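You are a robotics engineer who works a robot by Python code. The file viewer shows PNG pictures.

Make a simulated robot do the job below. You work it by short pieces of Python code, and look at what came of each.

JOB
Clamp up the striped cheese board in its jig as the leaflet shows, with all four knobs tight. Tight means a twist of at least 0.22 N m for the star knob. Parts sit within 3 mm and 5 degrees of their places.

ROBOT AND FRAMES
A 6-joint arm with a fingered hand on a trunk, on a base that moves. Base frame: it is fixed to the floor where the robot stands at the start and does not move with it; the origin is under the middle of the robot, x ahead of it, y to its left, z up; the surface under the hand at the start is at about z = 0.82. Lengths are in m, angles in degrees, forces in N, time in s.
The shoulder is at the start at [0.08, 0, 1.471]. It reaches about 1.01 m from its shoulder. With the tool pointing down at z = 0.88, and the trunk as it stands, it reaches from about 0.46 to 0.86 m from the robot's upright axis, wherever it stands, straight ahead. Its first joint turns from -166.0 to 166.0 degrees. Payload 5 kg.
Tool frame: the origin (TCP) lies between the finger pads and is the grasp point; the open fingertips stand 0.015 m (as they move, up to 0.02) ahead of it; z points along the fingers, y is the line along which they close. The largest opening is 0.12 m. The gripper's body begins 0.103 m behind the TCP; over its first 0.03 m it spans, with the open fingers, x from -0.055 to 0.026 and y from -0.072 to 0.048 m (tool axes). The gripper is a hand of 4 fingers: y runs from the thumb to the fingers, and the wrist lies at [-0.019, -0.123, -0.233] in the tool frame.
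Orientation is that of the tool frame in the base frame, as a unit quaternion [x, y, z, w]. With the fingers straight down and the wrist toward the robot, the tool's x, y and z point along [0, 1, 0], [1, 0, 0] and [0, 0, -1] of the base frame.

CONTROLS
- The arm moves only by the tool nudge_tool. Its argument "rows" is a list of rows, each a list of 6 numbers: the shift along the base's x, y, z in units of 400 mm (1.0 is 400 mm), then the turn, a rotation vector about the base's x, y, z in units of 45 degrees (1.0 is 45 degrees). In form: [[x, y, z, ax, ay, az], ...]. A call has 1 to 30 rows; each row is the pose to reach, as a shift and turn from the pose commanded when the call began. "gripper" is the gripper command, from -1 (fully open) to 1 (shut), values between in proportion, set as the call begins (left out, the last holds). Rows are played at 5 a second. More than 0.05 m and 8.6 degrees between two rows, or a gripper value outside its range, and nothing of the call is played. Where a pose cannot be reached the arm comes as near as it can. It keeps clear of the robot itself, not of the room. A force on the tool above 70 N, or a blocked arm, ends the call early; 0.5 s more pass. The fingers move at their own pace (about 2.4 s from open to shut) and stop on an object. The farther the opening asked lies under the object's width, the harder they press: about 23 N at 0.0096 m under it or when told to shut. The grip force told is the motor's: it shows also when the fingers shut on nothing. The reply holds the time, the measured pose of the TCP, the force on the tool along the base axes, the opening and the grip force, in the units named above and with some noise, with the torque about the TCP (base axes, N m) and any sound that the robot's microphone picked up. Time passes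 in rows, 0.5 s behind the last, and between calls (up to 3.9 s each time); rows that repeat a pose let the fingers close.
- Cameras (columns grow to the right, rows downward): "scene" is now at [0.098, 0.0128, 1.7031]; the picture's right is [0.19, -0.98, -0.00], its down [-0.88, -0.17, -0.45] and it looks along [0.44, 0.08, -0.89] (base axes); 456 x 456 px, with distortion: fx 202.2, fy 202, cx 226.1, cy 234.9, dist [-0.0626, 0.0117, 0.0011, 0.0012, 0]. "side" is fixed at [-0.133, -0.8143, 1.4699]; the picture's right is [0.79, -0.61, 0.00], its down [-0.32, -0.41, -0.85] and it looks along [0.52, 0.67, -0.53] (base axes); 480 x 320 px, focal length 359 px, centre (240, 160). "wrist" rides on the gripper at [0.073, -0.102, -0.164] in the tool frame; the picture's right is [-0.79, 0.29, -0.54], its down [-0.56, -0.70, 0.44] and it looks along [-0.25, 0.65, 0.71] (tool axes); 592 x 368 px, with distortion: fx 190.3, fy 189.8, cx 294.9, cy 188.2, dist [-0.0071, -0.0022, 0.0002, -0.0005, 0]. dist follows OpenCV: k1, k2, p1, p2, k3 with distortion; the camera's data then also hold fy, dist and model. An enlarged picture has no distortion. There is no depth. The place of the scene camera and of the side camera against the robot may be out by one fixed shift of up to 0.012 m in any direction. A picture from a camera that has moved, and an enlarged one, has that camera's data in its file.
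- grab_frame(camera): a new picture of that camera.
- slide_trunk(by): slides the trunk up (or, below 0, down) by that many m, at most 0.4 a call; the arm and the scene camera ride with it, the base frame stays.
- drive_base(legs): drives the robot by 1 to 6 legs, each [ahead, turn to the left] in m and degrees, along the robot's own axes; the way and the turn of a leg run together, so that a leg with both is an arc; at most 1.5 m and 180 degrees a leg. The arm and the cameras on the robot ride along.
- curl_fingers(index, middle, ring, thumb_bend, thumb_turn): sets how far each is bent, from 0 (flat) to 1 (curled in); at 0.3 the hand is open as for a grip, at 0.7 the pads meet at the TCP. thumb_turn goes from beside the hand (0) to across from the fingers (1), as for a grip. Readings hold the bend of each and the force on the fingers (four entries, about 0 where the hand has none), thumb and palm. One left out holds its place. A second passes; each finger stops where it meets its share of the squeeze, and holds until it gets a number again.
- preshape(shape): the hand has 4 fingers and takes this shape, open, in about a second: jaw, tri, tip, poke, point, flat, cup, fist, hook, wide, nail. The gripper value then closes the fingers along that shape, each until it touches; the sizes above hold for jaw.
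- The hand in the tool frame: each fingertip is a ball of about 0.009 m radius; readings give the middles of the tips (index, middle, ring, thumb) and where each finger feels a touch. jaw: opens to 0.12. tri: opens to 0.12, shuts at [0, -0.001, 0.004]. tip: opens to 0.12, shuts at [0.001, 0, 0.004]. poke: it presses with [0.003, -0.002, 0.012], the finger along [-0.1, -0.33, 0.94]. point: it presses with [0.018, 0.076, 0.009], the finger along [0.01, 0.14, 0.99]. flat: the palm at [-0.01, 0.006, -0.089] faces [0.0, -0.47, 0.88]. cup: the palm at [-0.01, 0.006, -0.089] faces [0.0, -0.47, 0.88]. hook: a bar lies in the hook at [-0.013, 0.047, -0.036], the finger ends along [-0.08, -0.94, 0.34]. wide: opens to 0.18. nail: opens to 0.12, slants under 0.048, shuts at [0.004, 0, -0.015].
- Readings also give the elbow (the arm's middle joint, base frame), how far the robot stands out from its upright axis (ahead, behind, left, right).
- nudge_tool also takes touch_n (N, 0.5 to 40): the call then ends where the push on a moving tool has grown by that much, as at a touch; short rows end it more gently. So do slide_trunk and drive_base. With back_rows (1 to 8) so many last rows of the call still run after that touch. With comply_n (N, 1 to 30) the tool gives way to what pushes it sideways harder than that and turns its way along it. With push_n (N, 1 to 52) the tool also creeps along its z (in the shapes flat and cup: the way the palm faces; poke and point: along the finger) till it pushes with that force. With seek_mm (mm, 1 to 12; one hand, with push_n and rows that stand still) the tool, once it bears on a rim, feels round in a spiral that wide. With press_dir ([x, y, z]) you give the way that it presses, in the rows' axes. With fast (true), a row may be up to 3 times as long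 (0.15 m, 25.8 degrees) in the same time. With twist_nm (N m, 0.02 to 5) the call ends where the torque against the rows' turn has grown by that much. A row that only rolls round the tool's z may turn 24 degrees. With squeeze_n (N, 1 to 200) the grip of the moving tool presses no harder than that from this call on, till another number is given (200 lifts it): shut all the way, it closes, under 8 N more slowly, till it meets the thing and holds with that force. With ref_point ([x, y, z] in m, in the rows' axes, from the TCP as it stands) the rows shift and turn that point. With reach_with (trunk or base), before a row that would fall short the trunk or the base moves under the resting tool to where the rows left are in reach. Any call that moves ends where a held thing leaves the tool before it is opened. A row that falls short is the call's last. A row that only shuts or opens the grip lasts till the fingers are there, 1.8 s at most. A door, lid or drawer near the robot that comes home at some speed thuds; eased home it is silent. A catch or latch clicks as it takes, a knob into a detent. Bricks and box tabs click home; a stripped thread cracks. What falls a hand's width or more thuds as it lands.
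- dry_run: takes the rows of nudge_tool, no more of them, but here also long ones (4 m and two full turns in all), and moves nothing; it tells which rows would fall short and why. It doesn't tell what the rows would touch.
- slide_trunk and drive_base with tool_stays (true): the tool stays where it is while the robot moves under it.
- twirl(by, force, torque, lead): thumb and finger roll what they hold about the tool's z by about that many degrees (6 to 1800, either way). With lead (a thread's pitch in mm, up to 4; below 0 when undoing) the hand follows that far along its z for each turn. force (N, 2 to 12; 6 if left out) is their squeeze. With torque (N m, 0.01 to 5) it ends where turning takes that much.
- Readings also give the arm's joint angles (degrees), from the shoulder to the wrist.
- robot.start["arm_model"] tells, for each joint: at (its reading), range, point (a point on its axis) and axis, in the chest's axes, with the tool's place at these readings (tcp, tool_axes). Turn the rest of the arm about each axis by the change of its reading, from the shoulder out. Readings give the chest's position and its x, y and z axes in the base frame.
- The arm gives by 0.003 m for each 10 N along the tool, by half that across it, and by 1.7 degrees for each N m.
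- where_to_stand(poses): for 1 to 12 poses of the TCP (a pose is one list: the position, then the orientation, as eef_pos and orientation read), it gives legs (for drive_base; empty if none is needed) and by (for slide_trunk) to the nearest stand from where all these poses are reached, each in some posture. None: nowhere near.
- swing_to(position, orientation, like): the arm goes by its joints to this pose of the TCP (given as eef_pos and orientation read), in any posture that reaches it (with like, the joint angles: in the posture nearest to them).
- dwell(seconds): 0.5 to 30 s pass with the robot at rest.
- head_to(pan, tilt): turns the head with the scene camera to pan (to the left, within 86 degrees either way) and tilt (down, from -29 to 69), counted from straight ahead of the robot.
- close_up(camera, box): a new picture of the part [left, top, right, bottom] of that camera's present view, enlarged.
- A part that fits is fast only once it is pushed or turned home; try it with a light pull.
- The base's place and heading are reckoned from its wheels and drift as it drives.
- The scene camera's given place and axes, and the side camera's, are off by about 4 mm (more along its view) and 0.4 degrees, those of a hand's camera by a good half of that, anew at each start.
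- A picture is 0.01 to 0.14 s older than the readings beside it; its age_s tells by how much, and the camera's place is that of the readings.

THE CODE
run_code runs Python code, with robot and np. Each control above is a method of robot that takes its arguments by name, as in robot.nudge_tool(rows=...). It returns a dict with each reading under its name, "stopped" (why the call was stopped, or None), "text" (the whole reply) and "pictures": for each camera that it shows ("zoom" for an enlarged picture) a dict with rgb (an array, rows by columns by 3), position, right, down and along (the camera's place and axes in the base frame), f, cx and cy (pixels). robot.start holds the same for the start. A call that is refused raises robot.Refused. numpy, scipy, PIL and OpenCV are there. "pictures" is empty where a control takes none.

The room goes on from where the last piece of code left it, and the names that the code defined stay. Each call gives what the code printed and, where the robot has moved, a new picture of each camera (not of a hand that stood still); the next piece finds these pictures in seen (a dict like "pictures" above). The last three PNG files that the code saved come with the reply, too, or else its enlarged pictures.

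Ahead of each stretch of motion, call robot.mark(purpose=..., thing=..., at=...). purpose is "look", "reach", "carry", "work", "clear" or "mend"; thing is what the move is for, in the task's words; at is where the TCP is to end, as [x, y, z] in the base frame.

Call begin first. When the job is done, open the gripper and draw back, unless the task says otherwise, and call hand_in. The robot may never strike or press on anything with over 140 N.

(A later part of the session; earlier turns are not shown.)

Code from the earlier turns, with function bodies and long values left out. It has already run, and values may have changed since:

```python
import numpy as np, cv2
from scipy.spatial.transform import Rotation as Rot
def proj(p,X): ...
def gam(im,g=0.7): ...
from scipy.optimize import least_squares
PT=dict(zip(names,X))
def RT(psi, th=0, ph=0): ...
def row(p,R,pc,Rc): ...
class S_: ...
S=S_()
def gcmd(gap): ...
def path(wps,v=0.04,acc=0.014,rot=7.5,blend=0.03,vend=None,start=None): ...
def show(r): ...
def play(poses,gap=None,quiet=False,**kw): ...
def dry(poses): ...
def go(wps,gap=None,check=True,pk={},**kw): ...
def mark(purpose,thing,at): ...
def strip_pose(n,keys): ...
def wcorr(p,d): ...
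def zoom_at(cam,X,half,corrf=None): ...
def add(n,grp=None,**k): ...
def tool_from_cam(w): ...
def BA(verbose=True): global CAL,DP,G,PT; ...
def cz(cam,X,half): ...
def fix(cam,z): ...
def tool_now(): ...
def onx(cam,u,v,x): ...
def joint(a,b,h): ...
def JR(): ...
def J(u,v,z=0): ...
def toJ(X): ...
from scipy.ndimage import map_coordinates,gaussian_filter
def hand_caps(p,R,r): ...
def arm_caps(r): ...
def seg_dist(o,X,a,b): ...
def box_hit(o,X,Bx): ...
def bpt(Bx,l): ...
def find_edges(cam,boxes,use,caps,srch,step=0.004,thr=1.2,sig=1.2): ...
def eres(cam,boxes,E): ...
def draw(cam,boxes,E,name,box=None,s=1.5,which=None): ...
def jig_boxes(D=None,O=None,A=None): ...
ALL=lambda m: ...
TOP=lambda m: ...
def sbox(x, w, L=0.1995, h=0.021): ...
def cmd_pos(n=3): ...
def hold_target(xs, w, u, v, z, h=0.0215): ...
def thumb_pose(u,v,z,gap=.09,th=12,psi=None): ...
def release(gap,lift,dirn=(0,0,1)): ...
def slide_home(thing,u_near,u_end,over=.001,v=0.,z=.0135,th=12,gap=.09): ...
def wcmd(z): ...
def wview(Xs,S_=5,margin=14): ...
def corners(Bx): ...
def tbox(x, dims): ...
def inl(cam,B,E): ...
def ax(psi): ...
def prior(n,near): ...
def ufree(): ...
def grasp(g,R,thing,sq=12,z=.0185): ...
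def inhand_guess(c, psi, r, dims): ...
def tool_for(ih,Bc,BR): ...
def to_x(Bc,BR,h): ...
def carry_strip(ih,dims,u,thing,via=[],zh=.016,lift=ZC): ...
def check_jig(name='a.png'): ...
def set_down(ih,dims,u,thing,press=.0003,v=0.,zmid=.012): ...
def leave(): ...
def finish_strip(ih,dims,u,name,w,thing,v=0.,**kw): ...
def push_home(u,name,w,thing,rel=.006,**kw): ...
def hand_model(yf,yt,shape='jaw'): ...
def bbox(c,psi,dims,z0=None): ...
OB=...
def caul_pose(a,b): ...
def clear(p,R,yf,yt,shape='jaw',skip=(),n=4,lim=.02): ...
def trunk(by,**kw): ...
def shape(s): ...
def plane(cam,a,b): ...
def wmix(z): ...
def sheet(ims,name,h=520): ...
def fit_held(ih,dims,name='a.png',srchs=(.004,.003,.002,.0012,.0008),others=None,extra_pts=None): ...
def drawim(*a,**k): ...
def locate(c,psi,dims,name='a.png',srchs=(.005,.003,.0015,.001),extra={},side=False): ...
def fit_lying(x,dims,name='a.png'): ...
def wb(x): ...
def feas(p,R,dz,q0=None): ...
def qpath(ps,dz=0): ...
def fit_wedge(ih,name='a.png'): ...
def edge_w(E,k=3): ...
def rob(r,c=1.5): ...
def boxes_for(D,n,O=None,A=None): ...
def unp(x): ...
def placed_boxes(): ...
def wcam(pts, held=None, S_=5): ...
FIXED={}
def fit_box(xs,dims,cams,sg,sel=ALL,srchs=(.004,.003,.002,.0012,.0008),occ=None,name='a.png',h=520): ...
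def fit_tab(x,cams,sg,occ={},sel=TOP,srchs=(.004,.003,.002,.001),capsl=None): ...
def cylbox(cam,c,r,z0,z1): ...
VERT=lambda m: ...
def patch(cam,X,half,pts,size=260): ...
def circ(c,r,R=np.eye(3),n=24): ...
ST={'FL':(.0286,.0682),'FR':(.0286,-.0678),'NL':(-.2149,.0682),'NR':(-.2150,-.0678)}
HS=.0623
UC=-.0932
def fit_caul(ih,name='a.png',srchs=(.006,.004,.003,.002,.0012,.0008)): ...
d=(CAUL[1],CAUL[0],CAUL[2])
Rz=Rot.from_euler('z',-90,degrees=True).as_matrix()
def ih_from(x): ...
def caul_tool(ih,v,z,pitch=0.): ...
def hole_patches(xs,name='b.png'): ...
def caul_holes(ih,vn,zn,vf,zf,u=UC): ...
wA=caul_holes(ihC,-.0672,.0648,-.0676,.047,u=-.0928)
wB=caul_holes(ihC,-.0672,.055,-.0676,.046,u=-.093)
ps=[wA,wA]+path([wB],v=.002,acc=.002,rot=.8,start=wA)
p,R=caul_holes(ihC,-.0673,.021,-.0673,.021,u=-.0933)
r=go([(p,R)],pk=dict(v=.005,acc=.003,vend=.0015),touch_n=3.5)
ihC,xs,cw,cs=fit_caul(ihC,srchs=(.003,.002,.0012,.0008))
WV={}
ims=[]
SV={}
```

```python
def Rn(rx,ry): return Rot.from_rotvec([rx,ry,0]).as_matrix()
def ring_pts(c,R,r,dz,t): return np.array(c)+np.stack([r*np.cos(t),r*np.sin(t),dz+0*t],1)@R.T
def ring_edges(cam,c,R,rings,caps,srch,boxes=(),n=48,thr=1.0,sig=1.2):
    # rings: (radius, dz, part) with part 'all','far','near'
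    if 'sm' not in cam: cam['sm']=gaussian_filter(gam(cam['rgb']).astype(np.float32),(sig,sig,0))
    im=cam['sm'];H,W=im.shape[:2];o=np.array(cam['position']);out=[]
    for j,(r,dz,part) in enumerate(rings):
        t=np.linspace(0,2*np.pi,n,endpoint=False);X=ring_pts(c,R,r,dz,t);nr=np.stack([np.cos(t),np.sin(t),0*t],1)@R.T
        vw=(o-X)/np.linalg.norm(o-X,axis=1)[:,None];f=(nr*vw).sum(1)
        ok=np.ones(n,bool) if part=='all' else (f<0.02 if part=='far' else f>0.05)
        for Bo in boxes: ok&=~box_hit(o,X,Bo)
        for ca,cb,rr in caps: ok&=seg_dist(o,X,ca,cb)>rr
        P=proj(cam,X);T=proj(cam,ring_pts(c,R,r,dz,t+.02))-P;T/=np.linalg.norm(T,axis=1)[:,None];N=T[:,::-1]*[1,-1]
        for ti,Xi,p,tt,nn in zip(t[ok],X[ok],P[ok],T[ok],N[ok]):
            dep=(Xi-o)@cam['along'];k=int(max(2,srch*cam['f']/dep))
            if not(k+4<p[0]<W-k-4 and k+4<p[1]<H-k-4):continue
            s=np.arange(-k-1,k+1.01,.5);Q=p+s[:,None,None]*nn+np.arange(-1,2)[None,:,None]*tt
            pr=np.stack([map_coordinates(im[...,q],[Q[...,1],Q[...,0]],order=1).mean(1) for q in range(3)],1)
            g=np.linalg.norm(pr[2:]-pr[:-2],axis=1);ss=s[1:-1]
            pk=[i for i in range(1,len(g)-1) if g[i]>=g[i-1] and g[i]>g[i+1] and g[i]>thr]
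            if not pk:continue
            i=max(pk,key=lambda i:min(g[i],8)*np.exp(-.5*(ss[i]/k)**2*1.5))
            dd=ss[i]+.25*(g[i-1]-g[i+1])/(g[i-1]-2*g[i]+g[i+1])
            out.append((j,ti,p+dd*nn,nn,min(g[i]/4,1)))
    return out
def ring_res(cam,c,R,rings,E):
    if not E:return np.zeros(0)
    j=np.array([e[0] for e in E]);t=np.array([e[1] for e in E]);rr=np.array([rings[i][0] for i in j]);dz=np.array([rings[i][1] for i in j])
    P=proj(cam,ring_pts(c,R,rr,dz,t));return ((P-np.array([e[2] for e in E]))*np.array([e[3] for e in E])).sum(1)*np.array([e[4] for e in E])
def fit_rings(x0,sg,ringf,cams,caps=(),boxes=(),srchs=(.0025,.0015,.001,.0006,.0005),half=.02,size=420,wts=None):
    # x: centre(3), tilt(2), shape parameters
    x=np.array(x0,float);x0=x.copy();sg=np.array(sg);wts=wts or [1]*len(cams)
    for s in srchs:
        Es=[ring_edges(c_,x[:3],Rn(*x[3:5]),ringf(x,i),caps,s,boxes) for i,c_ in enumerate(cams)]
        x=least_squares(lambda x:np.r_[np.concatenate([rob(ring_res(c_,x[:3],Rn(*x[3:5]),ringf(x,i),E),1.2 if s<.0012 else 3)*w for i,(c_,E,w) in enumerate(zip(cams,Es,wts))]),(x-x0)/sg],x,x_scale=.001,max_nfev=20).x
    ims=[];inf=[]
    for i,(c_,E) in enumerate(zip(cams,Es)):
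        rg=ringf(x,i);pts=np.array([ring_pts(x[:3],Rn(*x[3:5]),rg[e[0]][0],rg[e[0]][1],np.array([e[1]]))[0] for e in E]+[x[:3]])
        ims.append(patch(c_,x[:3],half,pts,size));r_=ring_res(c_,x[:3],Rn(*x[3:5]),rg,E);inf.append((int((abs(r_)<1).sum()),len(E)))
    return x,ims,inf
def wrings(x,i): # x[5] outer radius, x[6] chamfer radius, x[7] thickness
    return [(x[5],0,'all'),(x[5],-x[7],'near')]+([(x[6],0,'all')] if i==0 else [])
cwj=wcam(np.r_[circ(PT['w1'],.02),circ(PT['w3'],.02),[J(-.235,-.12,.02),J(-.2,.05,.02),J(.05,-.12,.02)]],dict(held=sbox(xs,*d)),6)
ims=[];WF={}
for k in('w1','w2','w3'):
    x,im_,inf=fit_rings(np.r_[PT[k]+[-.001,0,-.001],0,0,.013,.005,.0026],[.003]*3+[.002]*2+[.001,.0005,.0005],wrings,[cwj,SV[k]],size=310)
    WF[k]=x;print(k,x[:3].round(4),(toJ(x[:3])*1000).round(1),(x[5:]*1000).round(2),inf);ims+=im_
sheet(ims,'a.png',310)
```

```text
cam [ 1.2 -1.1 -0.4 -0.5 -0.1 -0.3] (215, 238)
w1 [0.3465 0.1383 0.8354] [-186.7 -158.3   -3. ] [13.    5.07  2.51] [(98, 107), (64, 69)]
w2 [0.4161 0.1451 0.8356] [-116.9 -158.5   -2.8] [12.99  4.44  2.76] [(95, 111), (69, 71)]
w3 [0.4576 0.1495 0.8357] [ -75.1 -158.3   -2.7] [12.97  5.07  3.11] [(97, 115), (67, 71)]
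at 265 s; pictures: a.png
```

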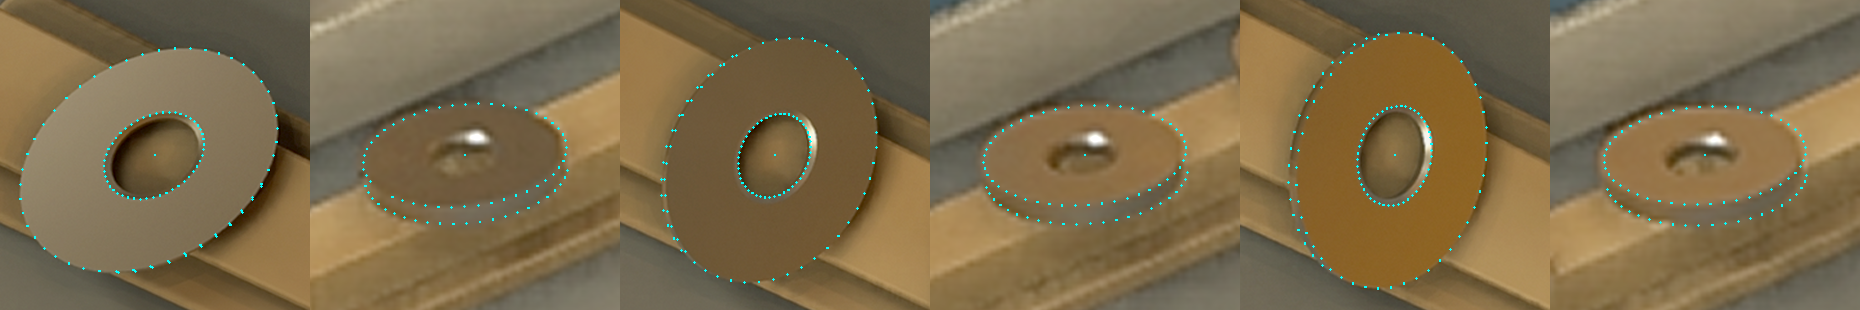

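```python
WP={k:WF[k][:3].copy() for k in WF};WP['w4']=J(.0240,-.1584,-.003)
for k in WP: WP[k][2]=.8355
OB['rib']=(J(-.08,-.1584,-.0115),JR(),[.14,.0065,.0056])
for k in WP:
    for psi in(56,66,76,96,116,126):
        p=WP[k]+[0,0,.0025];q,e=feas(p,RT(psi),.04)
        print(k,psi,q,e,clear(p,RT(psi),.027,-.027,'tip',skip=('bench',),n=4),clear(p,RT(psi),.022,-.022,'tip',n=6,lim=.004))
for k in ST:
    for psi in(56,66,76,96,116):
        print(k,psi,feas(J(*ST[k],.075),RT(psi),.04),feas(J(*ST[k],.045),RT(psi),.04)[0])
```

```text
w1 56 [ -7. -23.   0. 111.  30. -65. -56.] 0.0 [(1.4, 'jigbase', 'index'), (2.6, 'bench', 'index'), (4.8, 'rib', 'thumb'), (7.0, 'rr', 'index')] [(1.1, 'rib', 'thumb'), (2.6, 'bench', 'index')]
w1 66 [ -4. -20.   0. 109.  34. -73. -67.] 0.0 [(-1.0, 'jigbase', 'index'), (2.6, 'bench', 'index'), (3.4, 'nf', 'index'), (7.5, 'rib', 'thumb')] [(2.1, 'jigbase', 'index'), (2.6, 'bench', 'index'), (3.2, 'rib', 'thumb'), (3.4, 'nf', 'index')]
w1 76 [ -3. -17.   0. 107.  36. -80. -76.] 0.0 [(-2.7, 'jigbase', 'index'), (-2.5, 'nf', 'index'), (2.6, 'bench', 'index'), (9.5, 'rib', 'thumb')] [(-1.7, 'nf', 'index'), (0.8, 'jigbase', 'index'), (2.6, 'bench', 'index')]
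w1 96 [ -3. -11.   0. 102.  37. -92. -91.] 0.0 [(-6.7, 'nf', 'index'), (-3.6, 'jigbase', 'index'), (2.6, 'bench', 'index'), (11.0, 'rib', 'thumb')] [(-4.3, 'nf', 'index'), (0.3, 'jigbase', 'index'), (2.6, 'bench', 'index')]
w1 116 [  -6.   -6.    0.   97.   35. -103. -105.] 0.0 [(-2.9, 'nf', 'index'), (-1.1, 'jigbase', 'index'), (2.6, 'bench', 'index'), (9.4, 'rib', 'thumb')] [(-0.6, 'nf', 'index'), (2.5, 'jigbase', 'index'), (2.6, 'bench', 'index')]
w1 126 [  -8.   -3.    0.   94.   34. -107. -112.] 0.0 [(0.4, 'nf', 'index'), (1.4, 'jigbase', 'index'), (2.6, 'bench', 'index'), (7.4, 'rib', 'thumb')] [(2.6, 'nf', 'index'), (2.6, 'bench', 'index'), (3.1, 'rib', 'index')]
w2 56 [ -6. -13.   0. 104.  30. -68. -55.] 0.0 [(1.6, 'jigbase', 'index'), (1.9, 'rr', 'index'), (2.6, 'bench', 'index'), (5.0, 'rib', 'thumb')] [(1.3, 'rib', 'thumb'), (2.6, 'bench', 'index')]
w2 66 [ -5. -10.   0. 101.  33. -74. -66.] 0.0 [(-0.8, 'jigbase', 'index'), (-0.6, 'rr', 'index'), (2.6, 'bench', 'index'), (7.7, 'rib', 'thumb')] [(2.1, 'rr', 'index'), (2.4, 'jigbase', 'index'), (2.6, 'bench', 'index'), (3.4, 'rib', 'thumb')]
w2 76 [ -4.  -7.   0.  99.  36. -80. -75.] 0.0 [(-2.4, 'jigbase', 'index'), (-2.3, 'rr', 'index'), (2.6, 'bench', 'index'), (9.7, 'rib', 'thumb')] [(0.8, 'rr', 'index'), (1.1, 'jigbase', 'index'), (2.6, 'bench', 'index')]
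w2 96 [ -4.  -1.   0.  93.  37. -92. -91.] 0.0 [(-3.3, 'jigbase', 'index'), (-2.9, 'rr', 'index'), (2.6, 'bench', 'index'), (11.2, 'rib', 'thumb')] [(0.4, 'rr', 'index'), (0.5, 'jigbase', 'index'), (2.6, 'bench', 'index')]
w2 116 [  -6.    4.    0.   86.   35. -102. -106.] 0.0 [(-0.8, 'jigbase', 'index'), (0.0, 'rr', 'index'), (2.6, 'bench', 'index'), (9.4, 'rib', 'index')] [(2.6, 'bench', 'index'), (2.8, 'jigbase', 'index'), (3.2, 'rr', 'index')]
w2 126 [  -8.    7.    0.   83.   33. -106. -114.] 0.0 [(1.6, 'jigbase', 'index'), (2.6, 'bench', 'index'), (2.8, 'rr', 'index'), (7.2, 'rib', 'index')] [(2.6, 'bench', 'index'), (2.9, 'rib', 'index')]
w3 56 [ -6.  -7.   0.  99.  30. -68. -55.] 0.0 [(1.6, 'jigbase', 'index'), (1.7, 'rr', 'index'), (2.6, 'bench', 'index'), (4.9, 'rib', 'thumb')] [(1.1, 'rib', 'thumb'), (2.6, 'bench', 'index')]
w3 66 [ -5.  -5.   0.  96.  33. -74. -66.] 0.0 [(-0.9, 'jigbase', 'index'), (-0.7, 'rr', 'index'), (2.6, 'bench', 'index'), (7.5, 'rib', 'thumb')] [(2.0, 'rr', 'index'), (2.3, 'jigbase', 'index'), (2.6, 'bench', 'index'), (3.3, 'rib', 'thumb')]
w3 76 [ -4.  -2.   0.  93.  36. -80. -75.] 0.0 [(-2.5, 'jigbase', 'index'), (-2.4, 'rr', 'index'), (2.6, 'bench', 'index'), (9.5, 'rib', 'thumb')] [(0.6, 'rr', 'index'), (1.0, 'jigbase', 'index'), (2.6, 'bench', 'index')]
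w3 96 [ -4.   5.   0.  86.  37. -91. -91.] 0.0 [(-3.4, 'jigbase', 'index'), (-3.0, 'rr', 'index'), (1.8, 'K2', 'thumb'), (2.6, 'bench', 'index')] [(0.3, 'rr', 'index'), (0.4, 'jigbase', 'index'), (2.6, 'bench', 'index')]
w3 116 [  -6.   11.    0.   78.   35. -101. -107.] 0.0 [(-1.3, 'K2', 'thumb'), (-0.9, 'jigbase', 'index'), (-0.1, 'rr', 'index'), (2.6, 'bench', 'index')] [(2.0, 'K2', 'thumb'), (2.6, 'bench', 'index'), (2.7, 'jigbase', 'index'), (3.0, 'rr', 'index')]
w3 126 [  -7.   13.    0.   74.   33. -105. -115.] 0.0 [(-0.2, 'K2', 'thumb'), (1.5, 'jigbase', 'index'), (2.6, 'bench', 'index'), (2.7, 'rr', 'index')] [(2.6, 'bench', 'index'), (2.8, 'K2', 'thumb'), (3.1, 'rib', 'index')]
w4 56 [ -6.   7.   0.  83.  30. -67. -56.] 0.0 [(-2.3, 'ff', 'index'), (1.7, 'jigbase', 'index'), (2.6, 'bench', 'index'), (5.0, 'rib', 'thumb')] [(-0.3, 'ff', 'index'), (1.2, 'rib', 'thumb'), (2.6, 'bench', 'index')]
w4 66 [ -5.  10.   0.  79.  34. -72. -67.] 0.0 [(-4.8, 'ff', 'index'), (-0.7, 'jigbase', 'index'), (2.6, 'bench', 'index'), (7.6, 'rib', 'thumb')] [(-2.7, 'ff', 'index'), (2.5, 'jigbase', 'index'), (2.6, 'bench', 'index'), (3.3, 'rib', 'thumb')]
w4 76 [ -4.  13.   0.  75.  36. -77. -77.] 0.0 [(-6.4, 'ff', 'index'), (-2.4, 'jigbase', 'index'), (2.6, 'bench', 'index'), (7.9, 'drum2', 'thumb')] [(-4.1, 'ff', 'index'), (1.1, 'jigbase', 'index'), (2.6, 'bench', 'index')]
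w4 96 [ -4.  20.   0.  65.  37. -87. -95.] 0.0 [(-6.6, 'ff', 'index'), (-6.2, 'drum2', 'thumb'), (-3.2, 'jigbase', 'index'), (2.6, 'bench', 'index')] [(-5.0, 'drum2', 'thumb'), (-4.1, 'ff', 'index'), (0.6, 'jigbase', 'index'), (2.6, 'bench', 'index')]
w4 116 [  -6.   28.    0.   52.   35.  -94. -112.] 0.0 [(-13.9, 'drum2', 'thumb'), (-2.8, 'ff', 'index'), (-0.8, 'jigbase', 'index'), (2.6, 'bench', 'index')] [(-12.4, 'drum2', 'thumb'), (-0.4, 'ff', 'index'), (2.6, 'bench', 'index'), (2.9, 'jigbase', 'index')]
w4 126 [  -7.   32.    0.   46.   32.  -96. -121.] 0.0 [(-13.1, 'drum2', 'thumb'), (0.5, 'ff', 'index'), (1.7, 'jigbase', 'index'), (2.6, 'bench', 'index')] [(-11.4, 'drum2', 'thumb'), (2.6, 'bench', 'index'), (2.7, 'ff', 'index'), (3.0, 'rib', 'index')]
FL 56 (array([-34.,  16.,   0.,  84.,  14., -65., -24.]), np.float64(0.0)) [-34.  16.   0.  79.  15. -60. -26.]
FL 66 (array([-32.,  18.,   0.,  81.,  21., -68., -37.]), np.float64(0.0)) [-32.  18.   0.  76.  22. -63. -39.]
FL 76 (array([-30.,  20.,   0.,  77.,  27., -72., -48.]), np.float64(0.0)) [-30.  20.   0.  72.  28. -67. -51.]
FL 96 (array([-28.,  26.,   0.,  67.,  34., -80., -70.]), np.float64(0.0)) [-28.  27.   0.  61.  35. -75. -73.]
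FL 116 (array([-28.,  34.,   0.,  53.,  37., -87., -90.]), np.float64(0.0)) [-28.  36.   0.  46.  37. -82. -93.]
FR 56 (array([-18.,   9.,   0.,  93.,  23., -72., -39.]), np.float64(0.0)) [-18.   9.   0.  88.  24. -68. -41.]
FR 66 (array([-16.,  11.,   0.,  90.,  28., -77., -50.]), np.float64(0.0)) [-16.  11.   0.  85.  29. -72. -53.]
FR 76 (array([-15.,  14.,   0.,  86.,  32., -81., -60.]), np.float64(0.0)) [-15.  14.   0.  81.  33. -77. -63.]
FR 96 (array([-14.,  20.,   0.,  77.,  37., -91., -79.]), np.float64(0.0)) [-14.  21.   0.  71.  37. -87. -82.]
FR 116 (array([-15.,  27.,   0.,  66.,  37., -99., -97.]), np.float64(0.0)) [ -15.   28.    0.   60.   36.  -94. -100.]
NL 56 (array([-57., -11.,   0., 115.,  -0., -67.,   1.]), np.float64(0.0)) [-57. -12.   0. 110.  -0. -61.   1.]
NL 66 (array([-53., -11.,   0., 114.,   9., -68., -14.]), np.float64(0.0)) [-53. -11.   0. 110.   9. -63. -15.]
NL 76 (array([-49.,  -9.,   0., 113.,  17., -71., -28.]), np.float64(0.0)) [-49.  -9.   0. 108.  17. -66. -29.]
NL 96 (array([-44.,  -5.,   0., 108.,  29., -80., -51.]), np.float64(0.0)) [-44.  -5.   0. 104.  29. -76. -53.]
NL 116 (array([-42.,   1.,   0., 102.,  35., -91., -69.]), np.float64(0.0)) [-42.   1.   0.  98.  35. -87. -72.]
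NR 56 (array([-32., -24.,   0., 125.,  15., -66., -25.]), np.float64(0.0)) [-32. -24.   0. 120.  16. -62. -27.]
NR 66 (array([-28., -22.,   0., 123.,  23., -72., -39.]), np.float64(0.0)) [-28. -22.   0. 118.  24. -67. -42.]
NR 76 (array([-25., -20.,   0., 121.,  29., -78., -51.]), np.float64(0.0)) [-25. -20.   0. 117.  29. -74. -54.]
NR 96 (array([-22., -14.,   0., 117.,  35., -91., -69.]), np.float64(0.0)) [-22. -14.   0. 112.  35. -87. -72.]
NR 116 (array([ -22.,   -7.,    0.,  111.,   38., -103.,  -84.]), np.float64(0.0)) [-22.  -8.   0. 107.  37. -99. -88.]
at 265 s; pictures: none, as the robot has not moved
```

```python
res={}
for k in WP:
    out=[]
    for psi in range(52,80,4):
        for ph in(0,10,15,20,25,30):
            R=RT(psi,2.6,ph);p=WP[k]+[0,0,-.0006]-R@[.0005,0,.004]
            a=clear(p,R,.026,-.026,'tip',skip=('rib',),n=3);a=[x for x in a if x[1]!='bench'];b=[x for x in clear(p,R,.0215,-.0215,'tip',n=8) if x[1]=='rib']
            out.append((min(a[0][0],b[0][0]+1.5),psi,ph,a[:2],b[0][0]))
    out.sort(key=lambda x:-x[0])
    for o in out[:5]:
        R=RT(o[1],2.6,o[2]);print(k,o,feas(WP[k],R,.04)[0])
for k in ST:
    for psi,ph in((60,20),(76,20),(96,20)):
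        print(k,psi,ph,feas(J(*ST[k],.075),RT(psi,2.6,ph),.04))
```

```text
w1 (3.6, 60, 30, [(4.2, 'jigbase', 'index'), (9.0, 'rr', 'index')], 2.1) [  8.  -7.   0.  90.  48. -93. -60.]
w1 (3.5, 60, 20, [(3.7, 'jigbase', 'index'), (9.0, 'rr', 'index')], 2.0) [  5. -12.   0.  98.  44. -86. -62.]
w1 (3.5, 60, 25, [(4.0, 'jigbase', 'index'), (8.9, 'rr', 'index')], 2.0) [  6. -10.   0.  94.  46. -89. -61.]
w1 (3.4, 60, 15, [(3.4, 'jigbase', 'index'), (9.1, 'rr', 'index')], 2.0) [  3. -15.   0. 102.  42. -82. -63.]
w1 (3.1, 60, 10, [(3.1, 'jigbase', 'index'), (9.2, 'rr', 'index')], 2.0) [  2. -18.   0. 105.  40. -77. -64.]
w2 (3.7, 60, 15, [(3.7, 'jigbase', 'index'), (5.0, 'rr', 'index')], 2.2) [  2.  -5.   0.  93.  42. -81. -61.]
w2 (3.7, 60, 20, [(4.0, 'jigbase', 'index'), (5.7, 'rr', 'index')], 2.2) [  3.  -3.   0.  89.  44. -85. -60.]
w2 (3.7, 60, 25, [(4.3, 'jigbase', 'index'), (6.2, 'rr', 'index')], 2.2) [  4.  -0.   0.  85.  46. -88. -60.]
w2 (3.7, 60, 30, [(4.5, 'jigbase', 'index'), (6.8, 'rr', 'index')], 2.2) [  5.   2.   0.  80.  48. -90. -59.]
w2 (3.4, 60, 10, [(3.4, 'jigbase', 'index'), (4.4, 'rr', 'index')], 2.2) [  0.  -8.   0.  97.  39. -78. -62.]
w3 (3.6, 60, 20, [(3.9, 'jigbase', 'index'), (5.5, 'rr', 'index')], 2.1) [  2.   3.   0.  83.  44. -84. -60.]
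w3 (3.6, 60, 25, [(4.2, 'jigbase', 'index'), (6.1, 'rr', 'index')], 2.1) [  3.   6.   0.  78.  46. -86. -60.]
w3 (3.6, 60, 30, [(4.4, 'jigbase', 'index'), (6.6, 'rr', 'index')], 2.1) [  4.   9.   0.  72.  48. -89. -59.]
w3 (3.5, 60, 15, [(3.6, 'jigbase', 'index'), (4.9, 'rr', 'index')], 2.0) [  1.   0.   0.  87.  42. -81. -61.]
w3 (3.3, 60, 10, [(3.3, 'jigbase', 'index'), (4.3, 'rr', 'index')], 2.0) [ -1.  -2.   0.  91.  39. -77. -61.]
w4 (2.8, 60, 15, [(2.8, 'ff', 'index'), (3.3, 'drum2', 'ring')], 2.1) [ -1.  15.   0.  68.  42. -76. -63.]
w4 (2.7, 56, 10, [(2.9, 'ff', 'index'), (3.4, 'drum2', 'ring')], 1.2) [ -2.  11.   0.  75.  39. -72. -59.]
w4 (2.0, 60, 20, [(2.0, 'drum2', 'ring'), (4.0, 'ff', 'index')], 2.1) [  1.  19.   0.  62.  45. -79. -63.]
w4 (1.6, 60, 10, [(1.6, 'ff', 'index'), (3.5, 'jigbase', 'index')], 2.1) [ -2.  13.   0.  73.  40. -74. -63.]
w4 (1.4, 64, 15, [(1.4, 'ff', 'index'), (2.7, 'jigbase', 'index')], 2.9) [ -1.  17.   0.  65.  42. -79. -66.]
FL 60 20 (array([-25.,  21.,   0.,  71.,  39., -70., -35.]), np.float64(0.0))
FL 76 20 (array([-24.,  29.,   0.,  58.,  43., -78., -52.]), np.float64(0.0))
FL 96 20 (array([-25.,  43.,   0.,  32.,  44., -83., -74.]), np.float64(0.0))
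FR 60 20 (array([-10.,  17.,   0.,  77.,  42., -82., -45.]), np.float64(0.0))
FR 76 20 (array([-10.,  24.,   0.,  66.,  44., -90., -59.]), np.float64(0.0))
FR 96 20 (array([-12.,  35.,   0.,  48.,  42., -96., -77.]), np.float64(0.0))
NL 60 20 (array([-40., -10.,   0., 110.,  31., -68., -17.]), np.float64(0.0))
NL 76 20 (array([-37.,  -5.,   0., 104.,  39., -79., -34.]), np.float64(0.0))
NL 96 20 (array([-36.,   3.,   0.,  95.,  43., -92., -49.]), np.float64(0.0))
NR 60 20 (array([-14., -18.,   0., 116.,  41., -82., -40.]), np.float64(0.0))
NR 76 20 (array([-14., -11.,   0., 110.,  44., -93., -51.]), np.float64(0.0))
NR 96 20 (array([ -17.,   -3.,    0.,  103.,   44., -105.,  -63.]), np.float64(0.0))
at 265 s; pictures: none, as the robot has not moved
```

```python
mark('clear','caul',S.p+[0,0,.042])
r=release(.042,.042)
def wpose(c,psi=60,ph=20,dz=0.):
    R=RT(psi,2.6,ph);return np.array(c)+[0,0,-.0008+dz]-R@[.0005,0,.004],R
p,R=wpose(WP['w2'],dz=.03)
mark('reach','washer',p)
r=shape('tip')
r=go([([p[0],p[1]+.01,.915],RT(70,2,15)),(p,R)],gap=.037,pk=dict(v=.02,acc=.008,rot=5.5,blend=.02,vend=.005))
print(r['fingertips'],r['finger_gap'])
```

```text
time=267.4 eef_pos=[0.4254, 0.2381, 0.9191] contact_force=[0.6, -0.3, -0.4] wrist_torque=[-0.05, -0.01, -0.03] finger_gap=0.0409 grasp_force=0.1 finger forces=[0.0, 0.0, 0.0, 0.0, 0.0, 0.0] 
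   extra {"joints allow a turn about the tool's z of": [150.0, -30.0]}
time=268.3 eef_pos=[0.4253, 0.2379, 0.9189] contact_force=[-0.7, -1.1, -0.7] wrist_torque=[0.02, 0.0, 0.05] finger_gap=0.1133 grasp_force=0.0 finger forces=[0.0, 0.1, 0.1, 0.0, 0.0, 0.1] 
time=271.1 eef_pos=[0.4179, 0.144, 0.8679] contact_force=[-0.2, -0.7, 1.4] wrist_torque=[0.02, 0.03, -0.01] finger_gap=0.036 grasp_force=0.1 finger forces=[0.0, 0.1, 0.0, 0.1, 0.1, 0.0] 
   extra {"joints allow a turn about the tool's z of": [130.0, -60.0]}
[[0.0016, 0.0268, 0.0052], [-0.0119, -0.0052, -0.0566], [-0.0329, -0.0087, -0.0644], [0.0001, -0.029, 0.0027]] 0.036
at 271 s; pictures: scene, wrist, side
```

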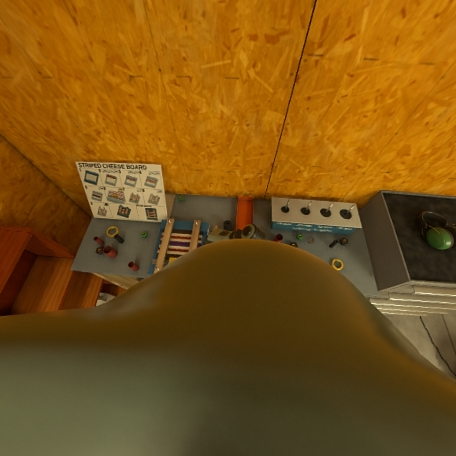

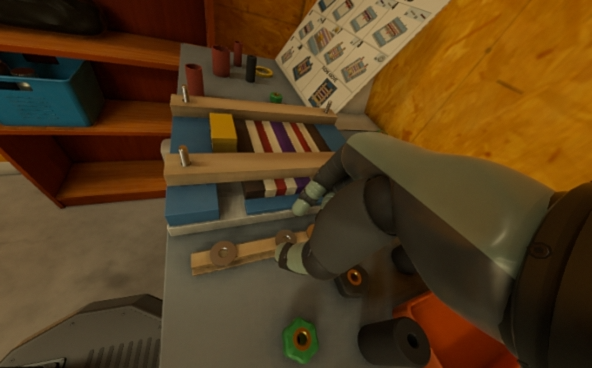

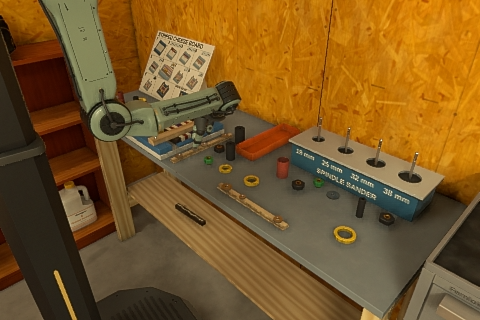

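```python
WR=(.013,.00507,.0028)
def fit_washer(c,cams,tilt=(0,0),sg=(.003,.003,.0003,.002,.002),srchs=(.0025,.0015,.001,.0006,.0005),half=.03,size=500,boxes=(),wts=None):
    caps=[(a,b,rr-.003) for a,b,rr in hand_caps(S.p,S.R,S.r)]
    return fit_rings(np.r_[c,tilt,WR],list(sg)+[1e-5]*3,wrings,cams,caps=caps,boxes=boxes,srchs=srchs,half=half,size=size,wts=wts)
z=wview(np.r_[circ(WP['w2'],.03),circ(S.p,.03)],6);cw=wmix(z)
x,ims,inf=fit_washer(WP['w2'],[cw]);print(x[:3],(x[:3]-WP['w2'])*1000,inf)
t=np.array(S.r['fingertips']);pe,Re=tool_now()
def ball(cam,c,r):
    v=np.array(c)-cam['position'];v/=np.linalg.norm(v);a=np.cross(v,[0,0,1]);a/=np.linalg.norm(a);return circ(c,r,np.stack([a,np.cross(v,a),v],1))
pm=np.mean([S.p,pe,S.r['eef_pos']],0)
cs=cz('side',S.p,30)
pts=lambda c_:np.r_[ball(c_,pm+Re@t[0],.009),ball(c_,pm+Re@t[3],.009),circ(x[:3],.013)]
sheet(ims+[patch(cw,S.p-[0,0,.01],.045,pts(cw),600),patch(cs,S.p-[0,0,.01],.05,pts(cs),600)],'a.png',600)
```

```text
[0.4156 0.1461 0.8355] [-0.519   0.9434  0.0305] [(56, 61)]
cam-cmd [-0.9  0.4 -0.8] eef-cmd [ 0.3 -0.1 -0.4] rot [ 0.16  0.21 -0.19]
at 271 s; pictures: a.png
```

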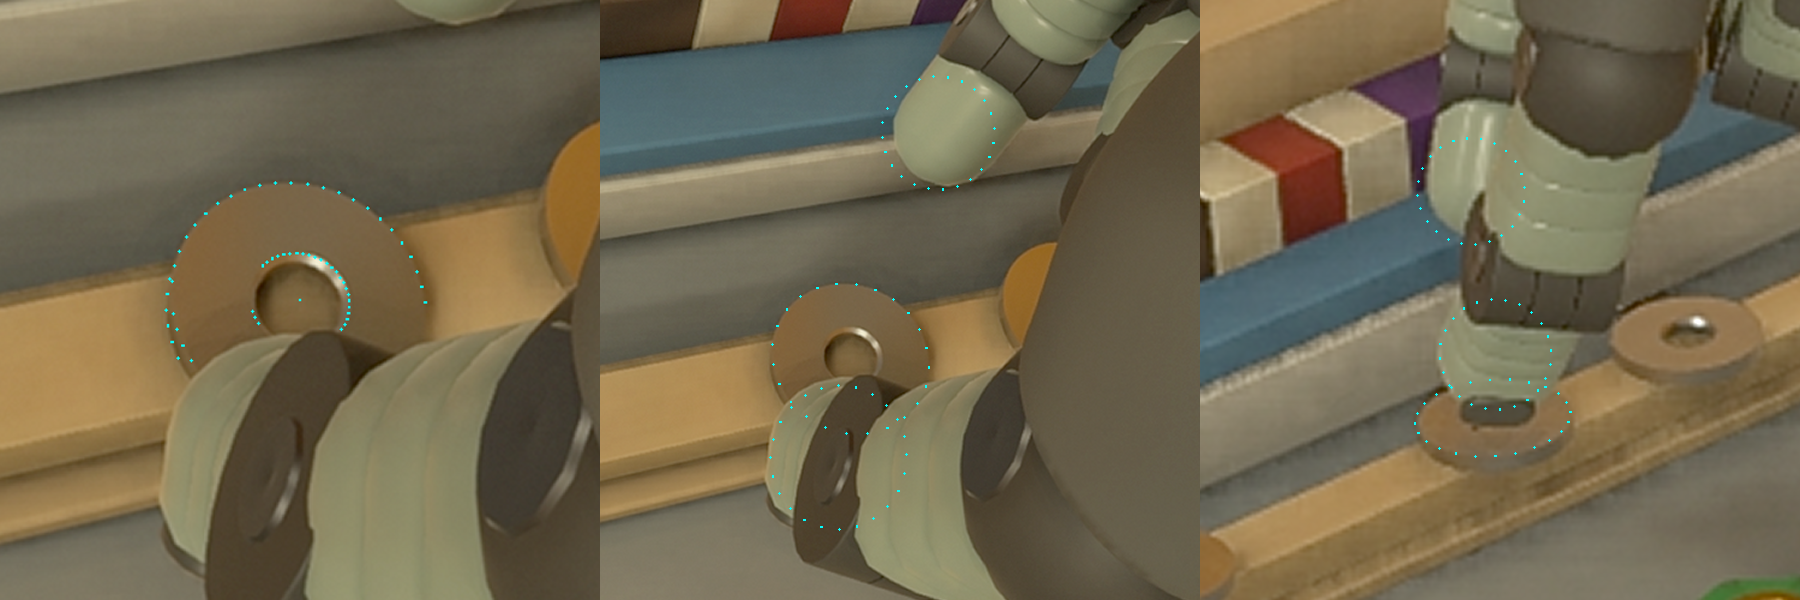

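```python
c=(x[:3]*2+WP['w2'])/3
p,R=wpose(c);p=p+R[:,1]*.0005
mark('reach','washer',p)
r=go([(p,R)],pk=dict(v=.009,acc=.005,vend=.002))
assert not r['stopped'] and np.linalg.norm(r['contact_force'])<2.5 and max(r['finger forces'])<1
r=play([(S.p,S.R)],gap=0.,squeeze_n=6)
print(r['fingertips'],r.get('touch'))
def look_washer(c,tilt=(0,0),side=True,half=.03,sg=(.003,.003,.002,.1,.1),**kw):
    z=wview(np.r_[circ(c,.03),circ(S.p,.02)],6);cw=wmix(z);cs=cz('side',c,28)
    x,ims,inf=fit_washer(c,[cw],tilt,sg=sg,half=half,**kw)
    Rw=Rn(*x[3:5]);sheet(ims+[patch(cs,x[:3],half,np.r_[circ(x[:3],.013,Rw)],500)],'a.png',500)
    print('washer',x[:3].round(4),'tilt',np.degrees(x[3:5]).round(1),inf);return x,cw,cs
x,cw,cs=look_washer(c)
```

```text
time=272.5 eef_pos=[0.4183, 0.1449, 0.8388] contact_force=[-0.8, -1.0, 0.3] wrist_torque=[0.0, -0.01, 0.0] finger_gap=0.036 grasp_force=0.1 finger forces=[0.0, 0.0, 0.0, 0.1, 0.0, 0.0] 
   extra {"joints allow a turn about the tool's z of": [140.0, -70.0]}
time=273.6 eef_pos=[0.4184, 0.1449, 0.8388] contact_force=[0.3, 0.8, 0.7] wrist_torque=[0.0, 0.04, 0.02] finger_gap=0.0198 grasp_force=5.2 finger forces=[5.2, 0.1, 0.0, 0.0, 4.9, 0.1] 
   extra {'mean force': [0.09, 0.03, 0.33], 'touch': [[-0.0002, 0.0095, 0.0051], None, None, [0.0011, -0.0151, 0.004]], "joints allow a turn about the tool's z of": [140.0, -70.0]}
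[[0.0029, 0.0162, 0.0048], [-0.011, -0.0051, -0.0579], [-0.0327, -0.0071, -0.0677], [-0.0003, -0.0235, 0.0041]] [[-0.0002, 0.0095, 0.0051], None, None, [0.0011, -0.0151, 0.004]]
washer [0.4142 0.144  0.8367] tilt [2.1 0.2] [(64, 75)]
at 274 s; pictures: scene, wrist, side, a.png
```

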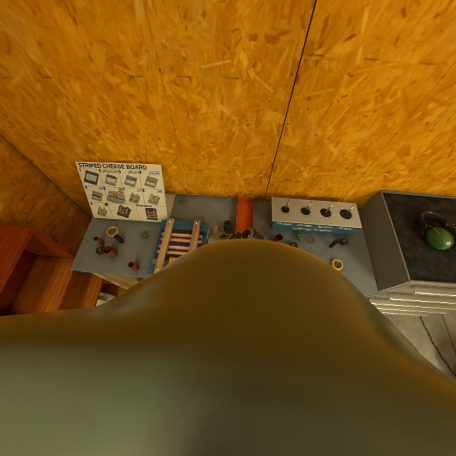

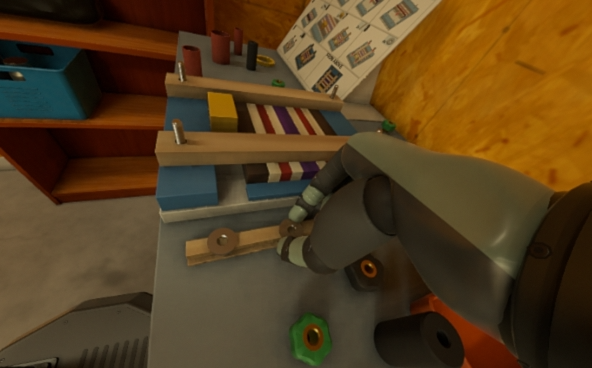

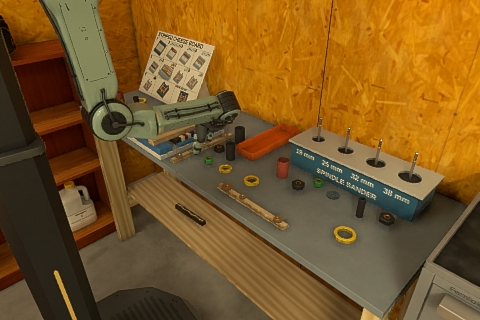

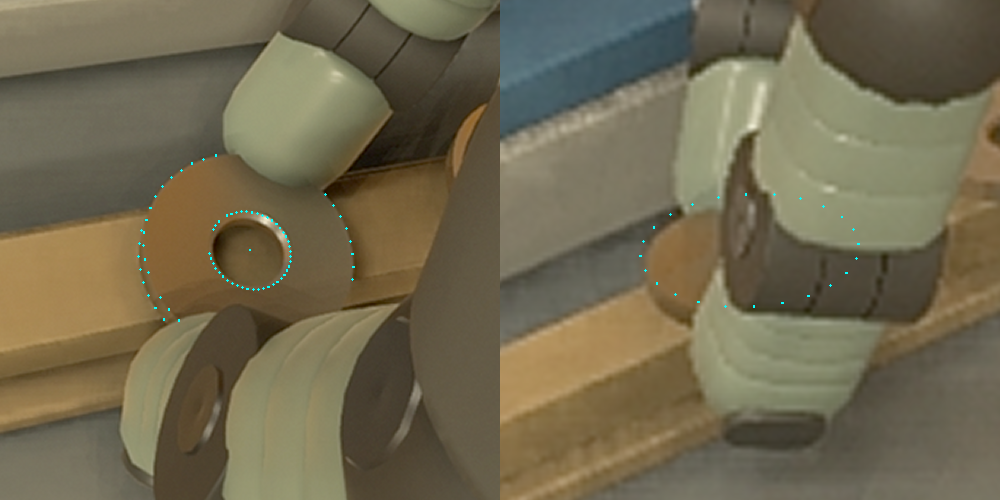

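```python
def ih_w(c,Rw=np.eye(3)): return S.R.T@(np.array(c)-S.p),S.R.T@Rw[:,2]
def w_tool(ih,c,R0):
    # tool pose near R0 that puts the washer's top centre at c, level
    n=R0@ih[1];a=np.cross(n,[0,0,1]);R=Rot.from_rotvec(a/max(np.linalg.norm(a),1e-9)*np.arcsin(min(np.linalg.norm(a),1))).as_matrix()@R0
    return np.array(c)-R@ih[0],R
ihW=ih_w([.415,.1447,.8355])
stud=lambda k,z=HS:J(*ST[k],z)
R0=RT(66,2.6,20);xh=ax(66)[0]
p,R=w_tool(ihW,stud('NL')+[0,0,.011]-xh*.024,R0)
mark('carry','washer',p)
r=go([(S.p+[0,-.001,.03],S.R),(S.p+[-.01,.012,.075],S.R),(p+[.012,-.015,.003],R),(p,R)],pk=dict(v=.03,acc=.007,blend=.015,vend=.006))
print(r['fingertips'],r.get('touch'))
c=S.p+S.R@ihW[0]
x,cw,cs=look_washer(c,half=.04)
```

```text
time=276.8 eef_pos=[0.3206, 0.3528, 0.9148] contact_force=[0.0, 0.2, -0.1] wrist_torque=[0.02, 0.0, 0.02] finger_gap=0.0187 grasp_force=5.9 finger forces=[5.6, 0.0, 0.1, 0.0, 5.5, 0.1] 
   extra {'touch': [[0.0009, 0.0099, 0.0052], None, None, [0.001, -0.0134, 0.004]], "joints allow a turn about the tool's z of": [110.0, -90.0]}
[[0.0029, 0.0162, 0.0048], [-0.0107, -0.0033, -0.0692], [-0.0328, -0.0049, -0.0784], [0.0003, -0.022, 0.0036]] [[0.0009, 0.0099, 0.0052], None, None, [0.001, -0.0134, 0.004]]
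washer [0.3174 0.3522 0.9109] tilt [ 0.5 -0.7] [(65, 73)]
at 277 s; pictures: scene, wrist, side, a.png
```

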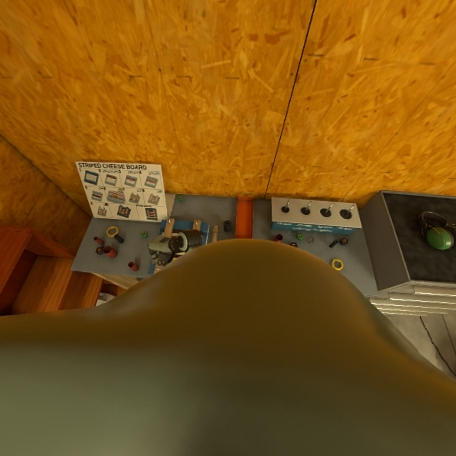

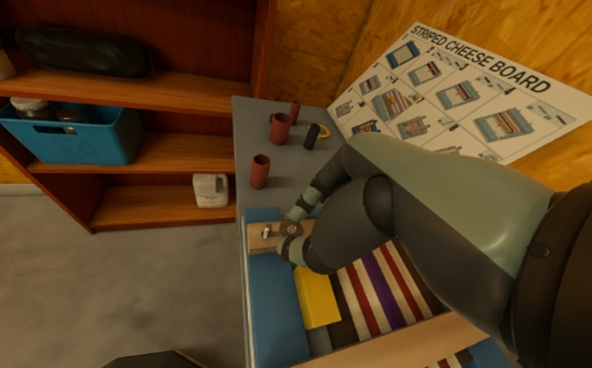

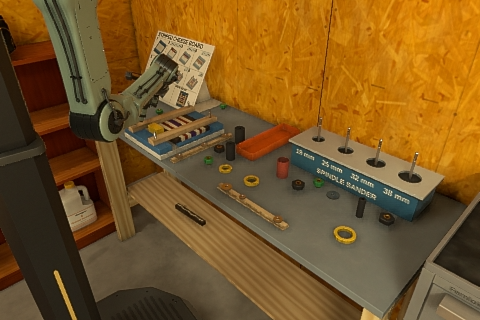

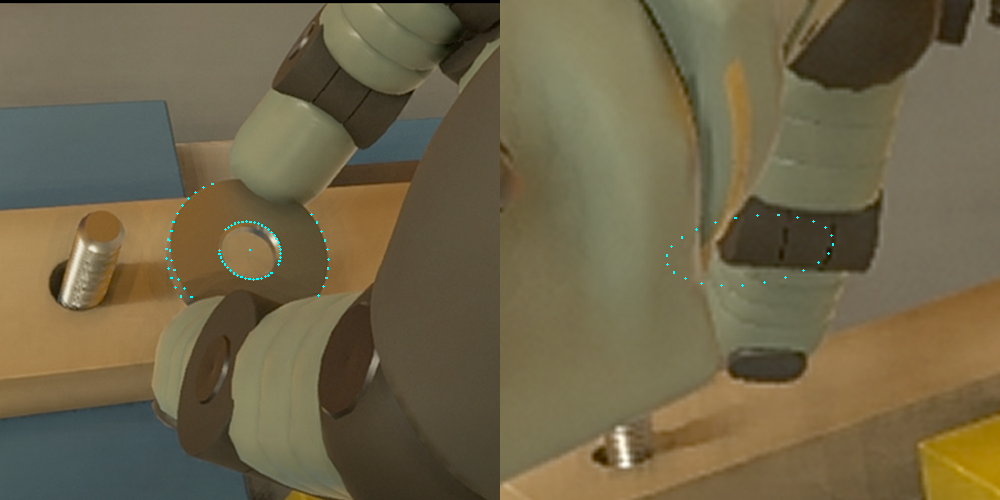

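```python
def fit_tip(k,cw,half=.012):
    caps=[(a,b,rr-.003) for a,b,rr in hand_caps(S.p,S.R,S.r)]
    x,ims,inf=fit_rings(np.r_[stud(k),0,0,.0029],[.003,.003,1e-5,1e-5,1e-5,.0003],lambda x,i:[(x[5],0,'all')],[cw],caps=caps,srchs=(.0018,.001,.0006,.0004),half=half,size=500)
    print('tip',k,((x[:3]-stud(k))*1000).round(1),'r',round(x[5]*1000,2),inf);return x[:3],ims
tp,im1=fit_tip('NL',cw)
xw,im2,inf=fit_washer(x[:3],[cw],x[3:5],sg=(.003,.003,.002,.1,.1),srchs=(.0006,.0004,.0004),half=.016);print(xw[:3],np.degrees(xw[3:5]),inf)
sheet(im1+im2,'a.png',600)
print('in hand',ih_w(xw[:3])[0],ihW[0],'touch mid',np.mean([S.r['touch'][0],S.r['touch'][3]],0))
tool_now()
```

```text
tip NL [-0.5  0.6  0. ] r 3.36 [(30, 42)]
[0.3175 0.3522 0.9108] [ 0.5468 -0.8176] [(65, 73)]
in hand [ 0.0011 -0.0007  0.0044] [ 0.0009 -0.0017  0.0033] touch mid [ 0.0009 -0.0017  0.0046]
cam-cmd [ 0.4  1.  -1.3] eef-cmd [0.5 1.1 0.2] rot [-0.05  0.29 -0.55]
at 277 s; pictures: a.png
```

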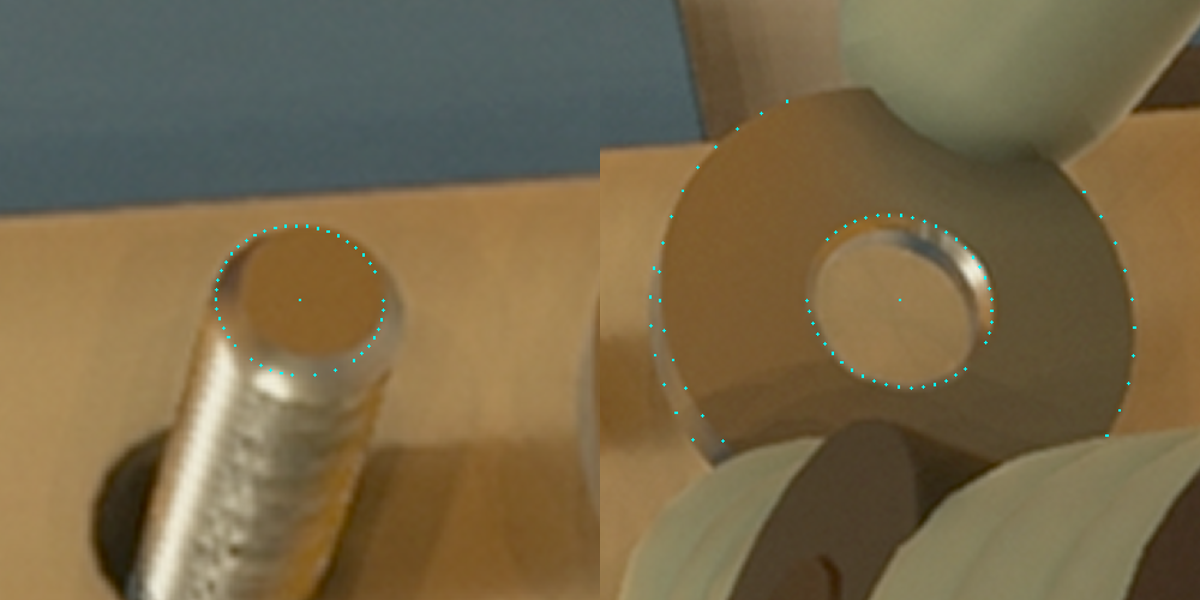

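```python
def fit_tip(k,cw,half=.012,caps=None,srchs=(.0012,.0007,.0004,.0003),c0=None):
    caps=[(a,b,rr-.003) for a,b,rr in hand_caps(S.p,S.R,S.r)] if caps is None else caps
    x,ims,inf=fit_rings(np.r_[stud(k) if c0 is None else c0,0,0],[.003,.003,1e-5,1e-5,1e-5],lambda x,i:[(.0028,0,'all'),(.00395,-.00115,'all')],[cw],caps=caps,srchs=srchs,half=half,size=500)
    print('tip',k,((x[:3]-stud(k))*1000).round(1),inf);return x[:3],ims
tp,im1=fit_tip('NL',cw)
def terr(cw):
    # how far the view's pose is from the commanded one, at the TCP
    q=wcmd(cw);R1=np.array([cw['right'],cw['down'],cw['along']]);R0=np.array([q['right'],q['down'],q['along']])
    return R1.T@(R0@(S.p-q['position']))+cw['position']-S.p
e=terr(cw);print('err',(e*1000).round(1))
ihW=ih_w(xw[:3]-e*.5,Rn(*xw[3:5]))
p,R=w_tool(ihW,tp+[0,0,.0028+.0022],S.R)
mark('carry','washer',p)
r=go([(p+[0,0,.003],R),(p,R)],pk=dict(v=.009,acc=.005,blend=.003,vend=.002))
c=S.p+S.R@ihW[0]
z=wview(np.r_[circ(c,.02)],6);cw=wmix(z)
xw,im2,inf=fit_washer(c,[cw],sg=(.003,.003,.001,.1,.1),srchs=(.0015,.001,.0006,.0004),half=.016);print(((xw[:3]-stud('NL'))*1000).round(1),np.degrees(xw[3:5]),inf,terr(cw)*1000)
sheet(im1+im2+[patch(cw,stud('NL'),.012,np.r_[circ(stud('NL'),.0028),circ(np.r_[xw[:2],stud('NL')[2]],.0028,n=8)],500)],'a.png',600)
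```

```text
tip NL [-0.   0.7  0. ] [(66, 83)]
err [ 0.3  0.7 -0.4]
time=278.3 eef_pos=[0.2991, 0.3634, 0.9086] contact_force=[-0.7, -0.2, -0.6] wrist_torque=[0.01, 0.0, 0.04] finger_gap=0.0187 grasp_force=5.8 finger forces=[5.6, 0.0, 0.0, 0.0, 5.6, 0.0] 
   extra {'touch': [[0.0008, 0.0101, 0.0046], None, None, [0.001, -0.014, 0.0037]], "joints allow a turn about the tool's z of": [110.0, -90.0]}
[0.4 1.2 4.3] [-6.3846 -0.9034] [(49, 65)] [ 0.4223  1.0798 -0.0695]
at 278 s; pictures: scene, wrist, side, a.png
```

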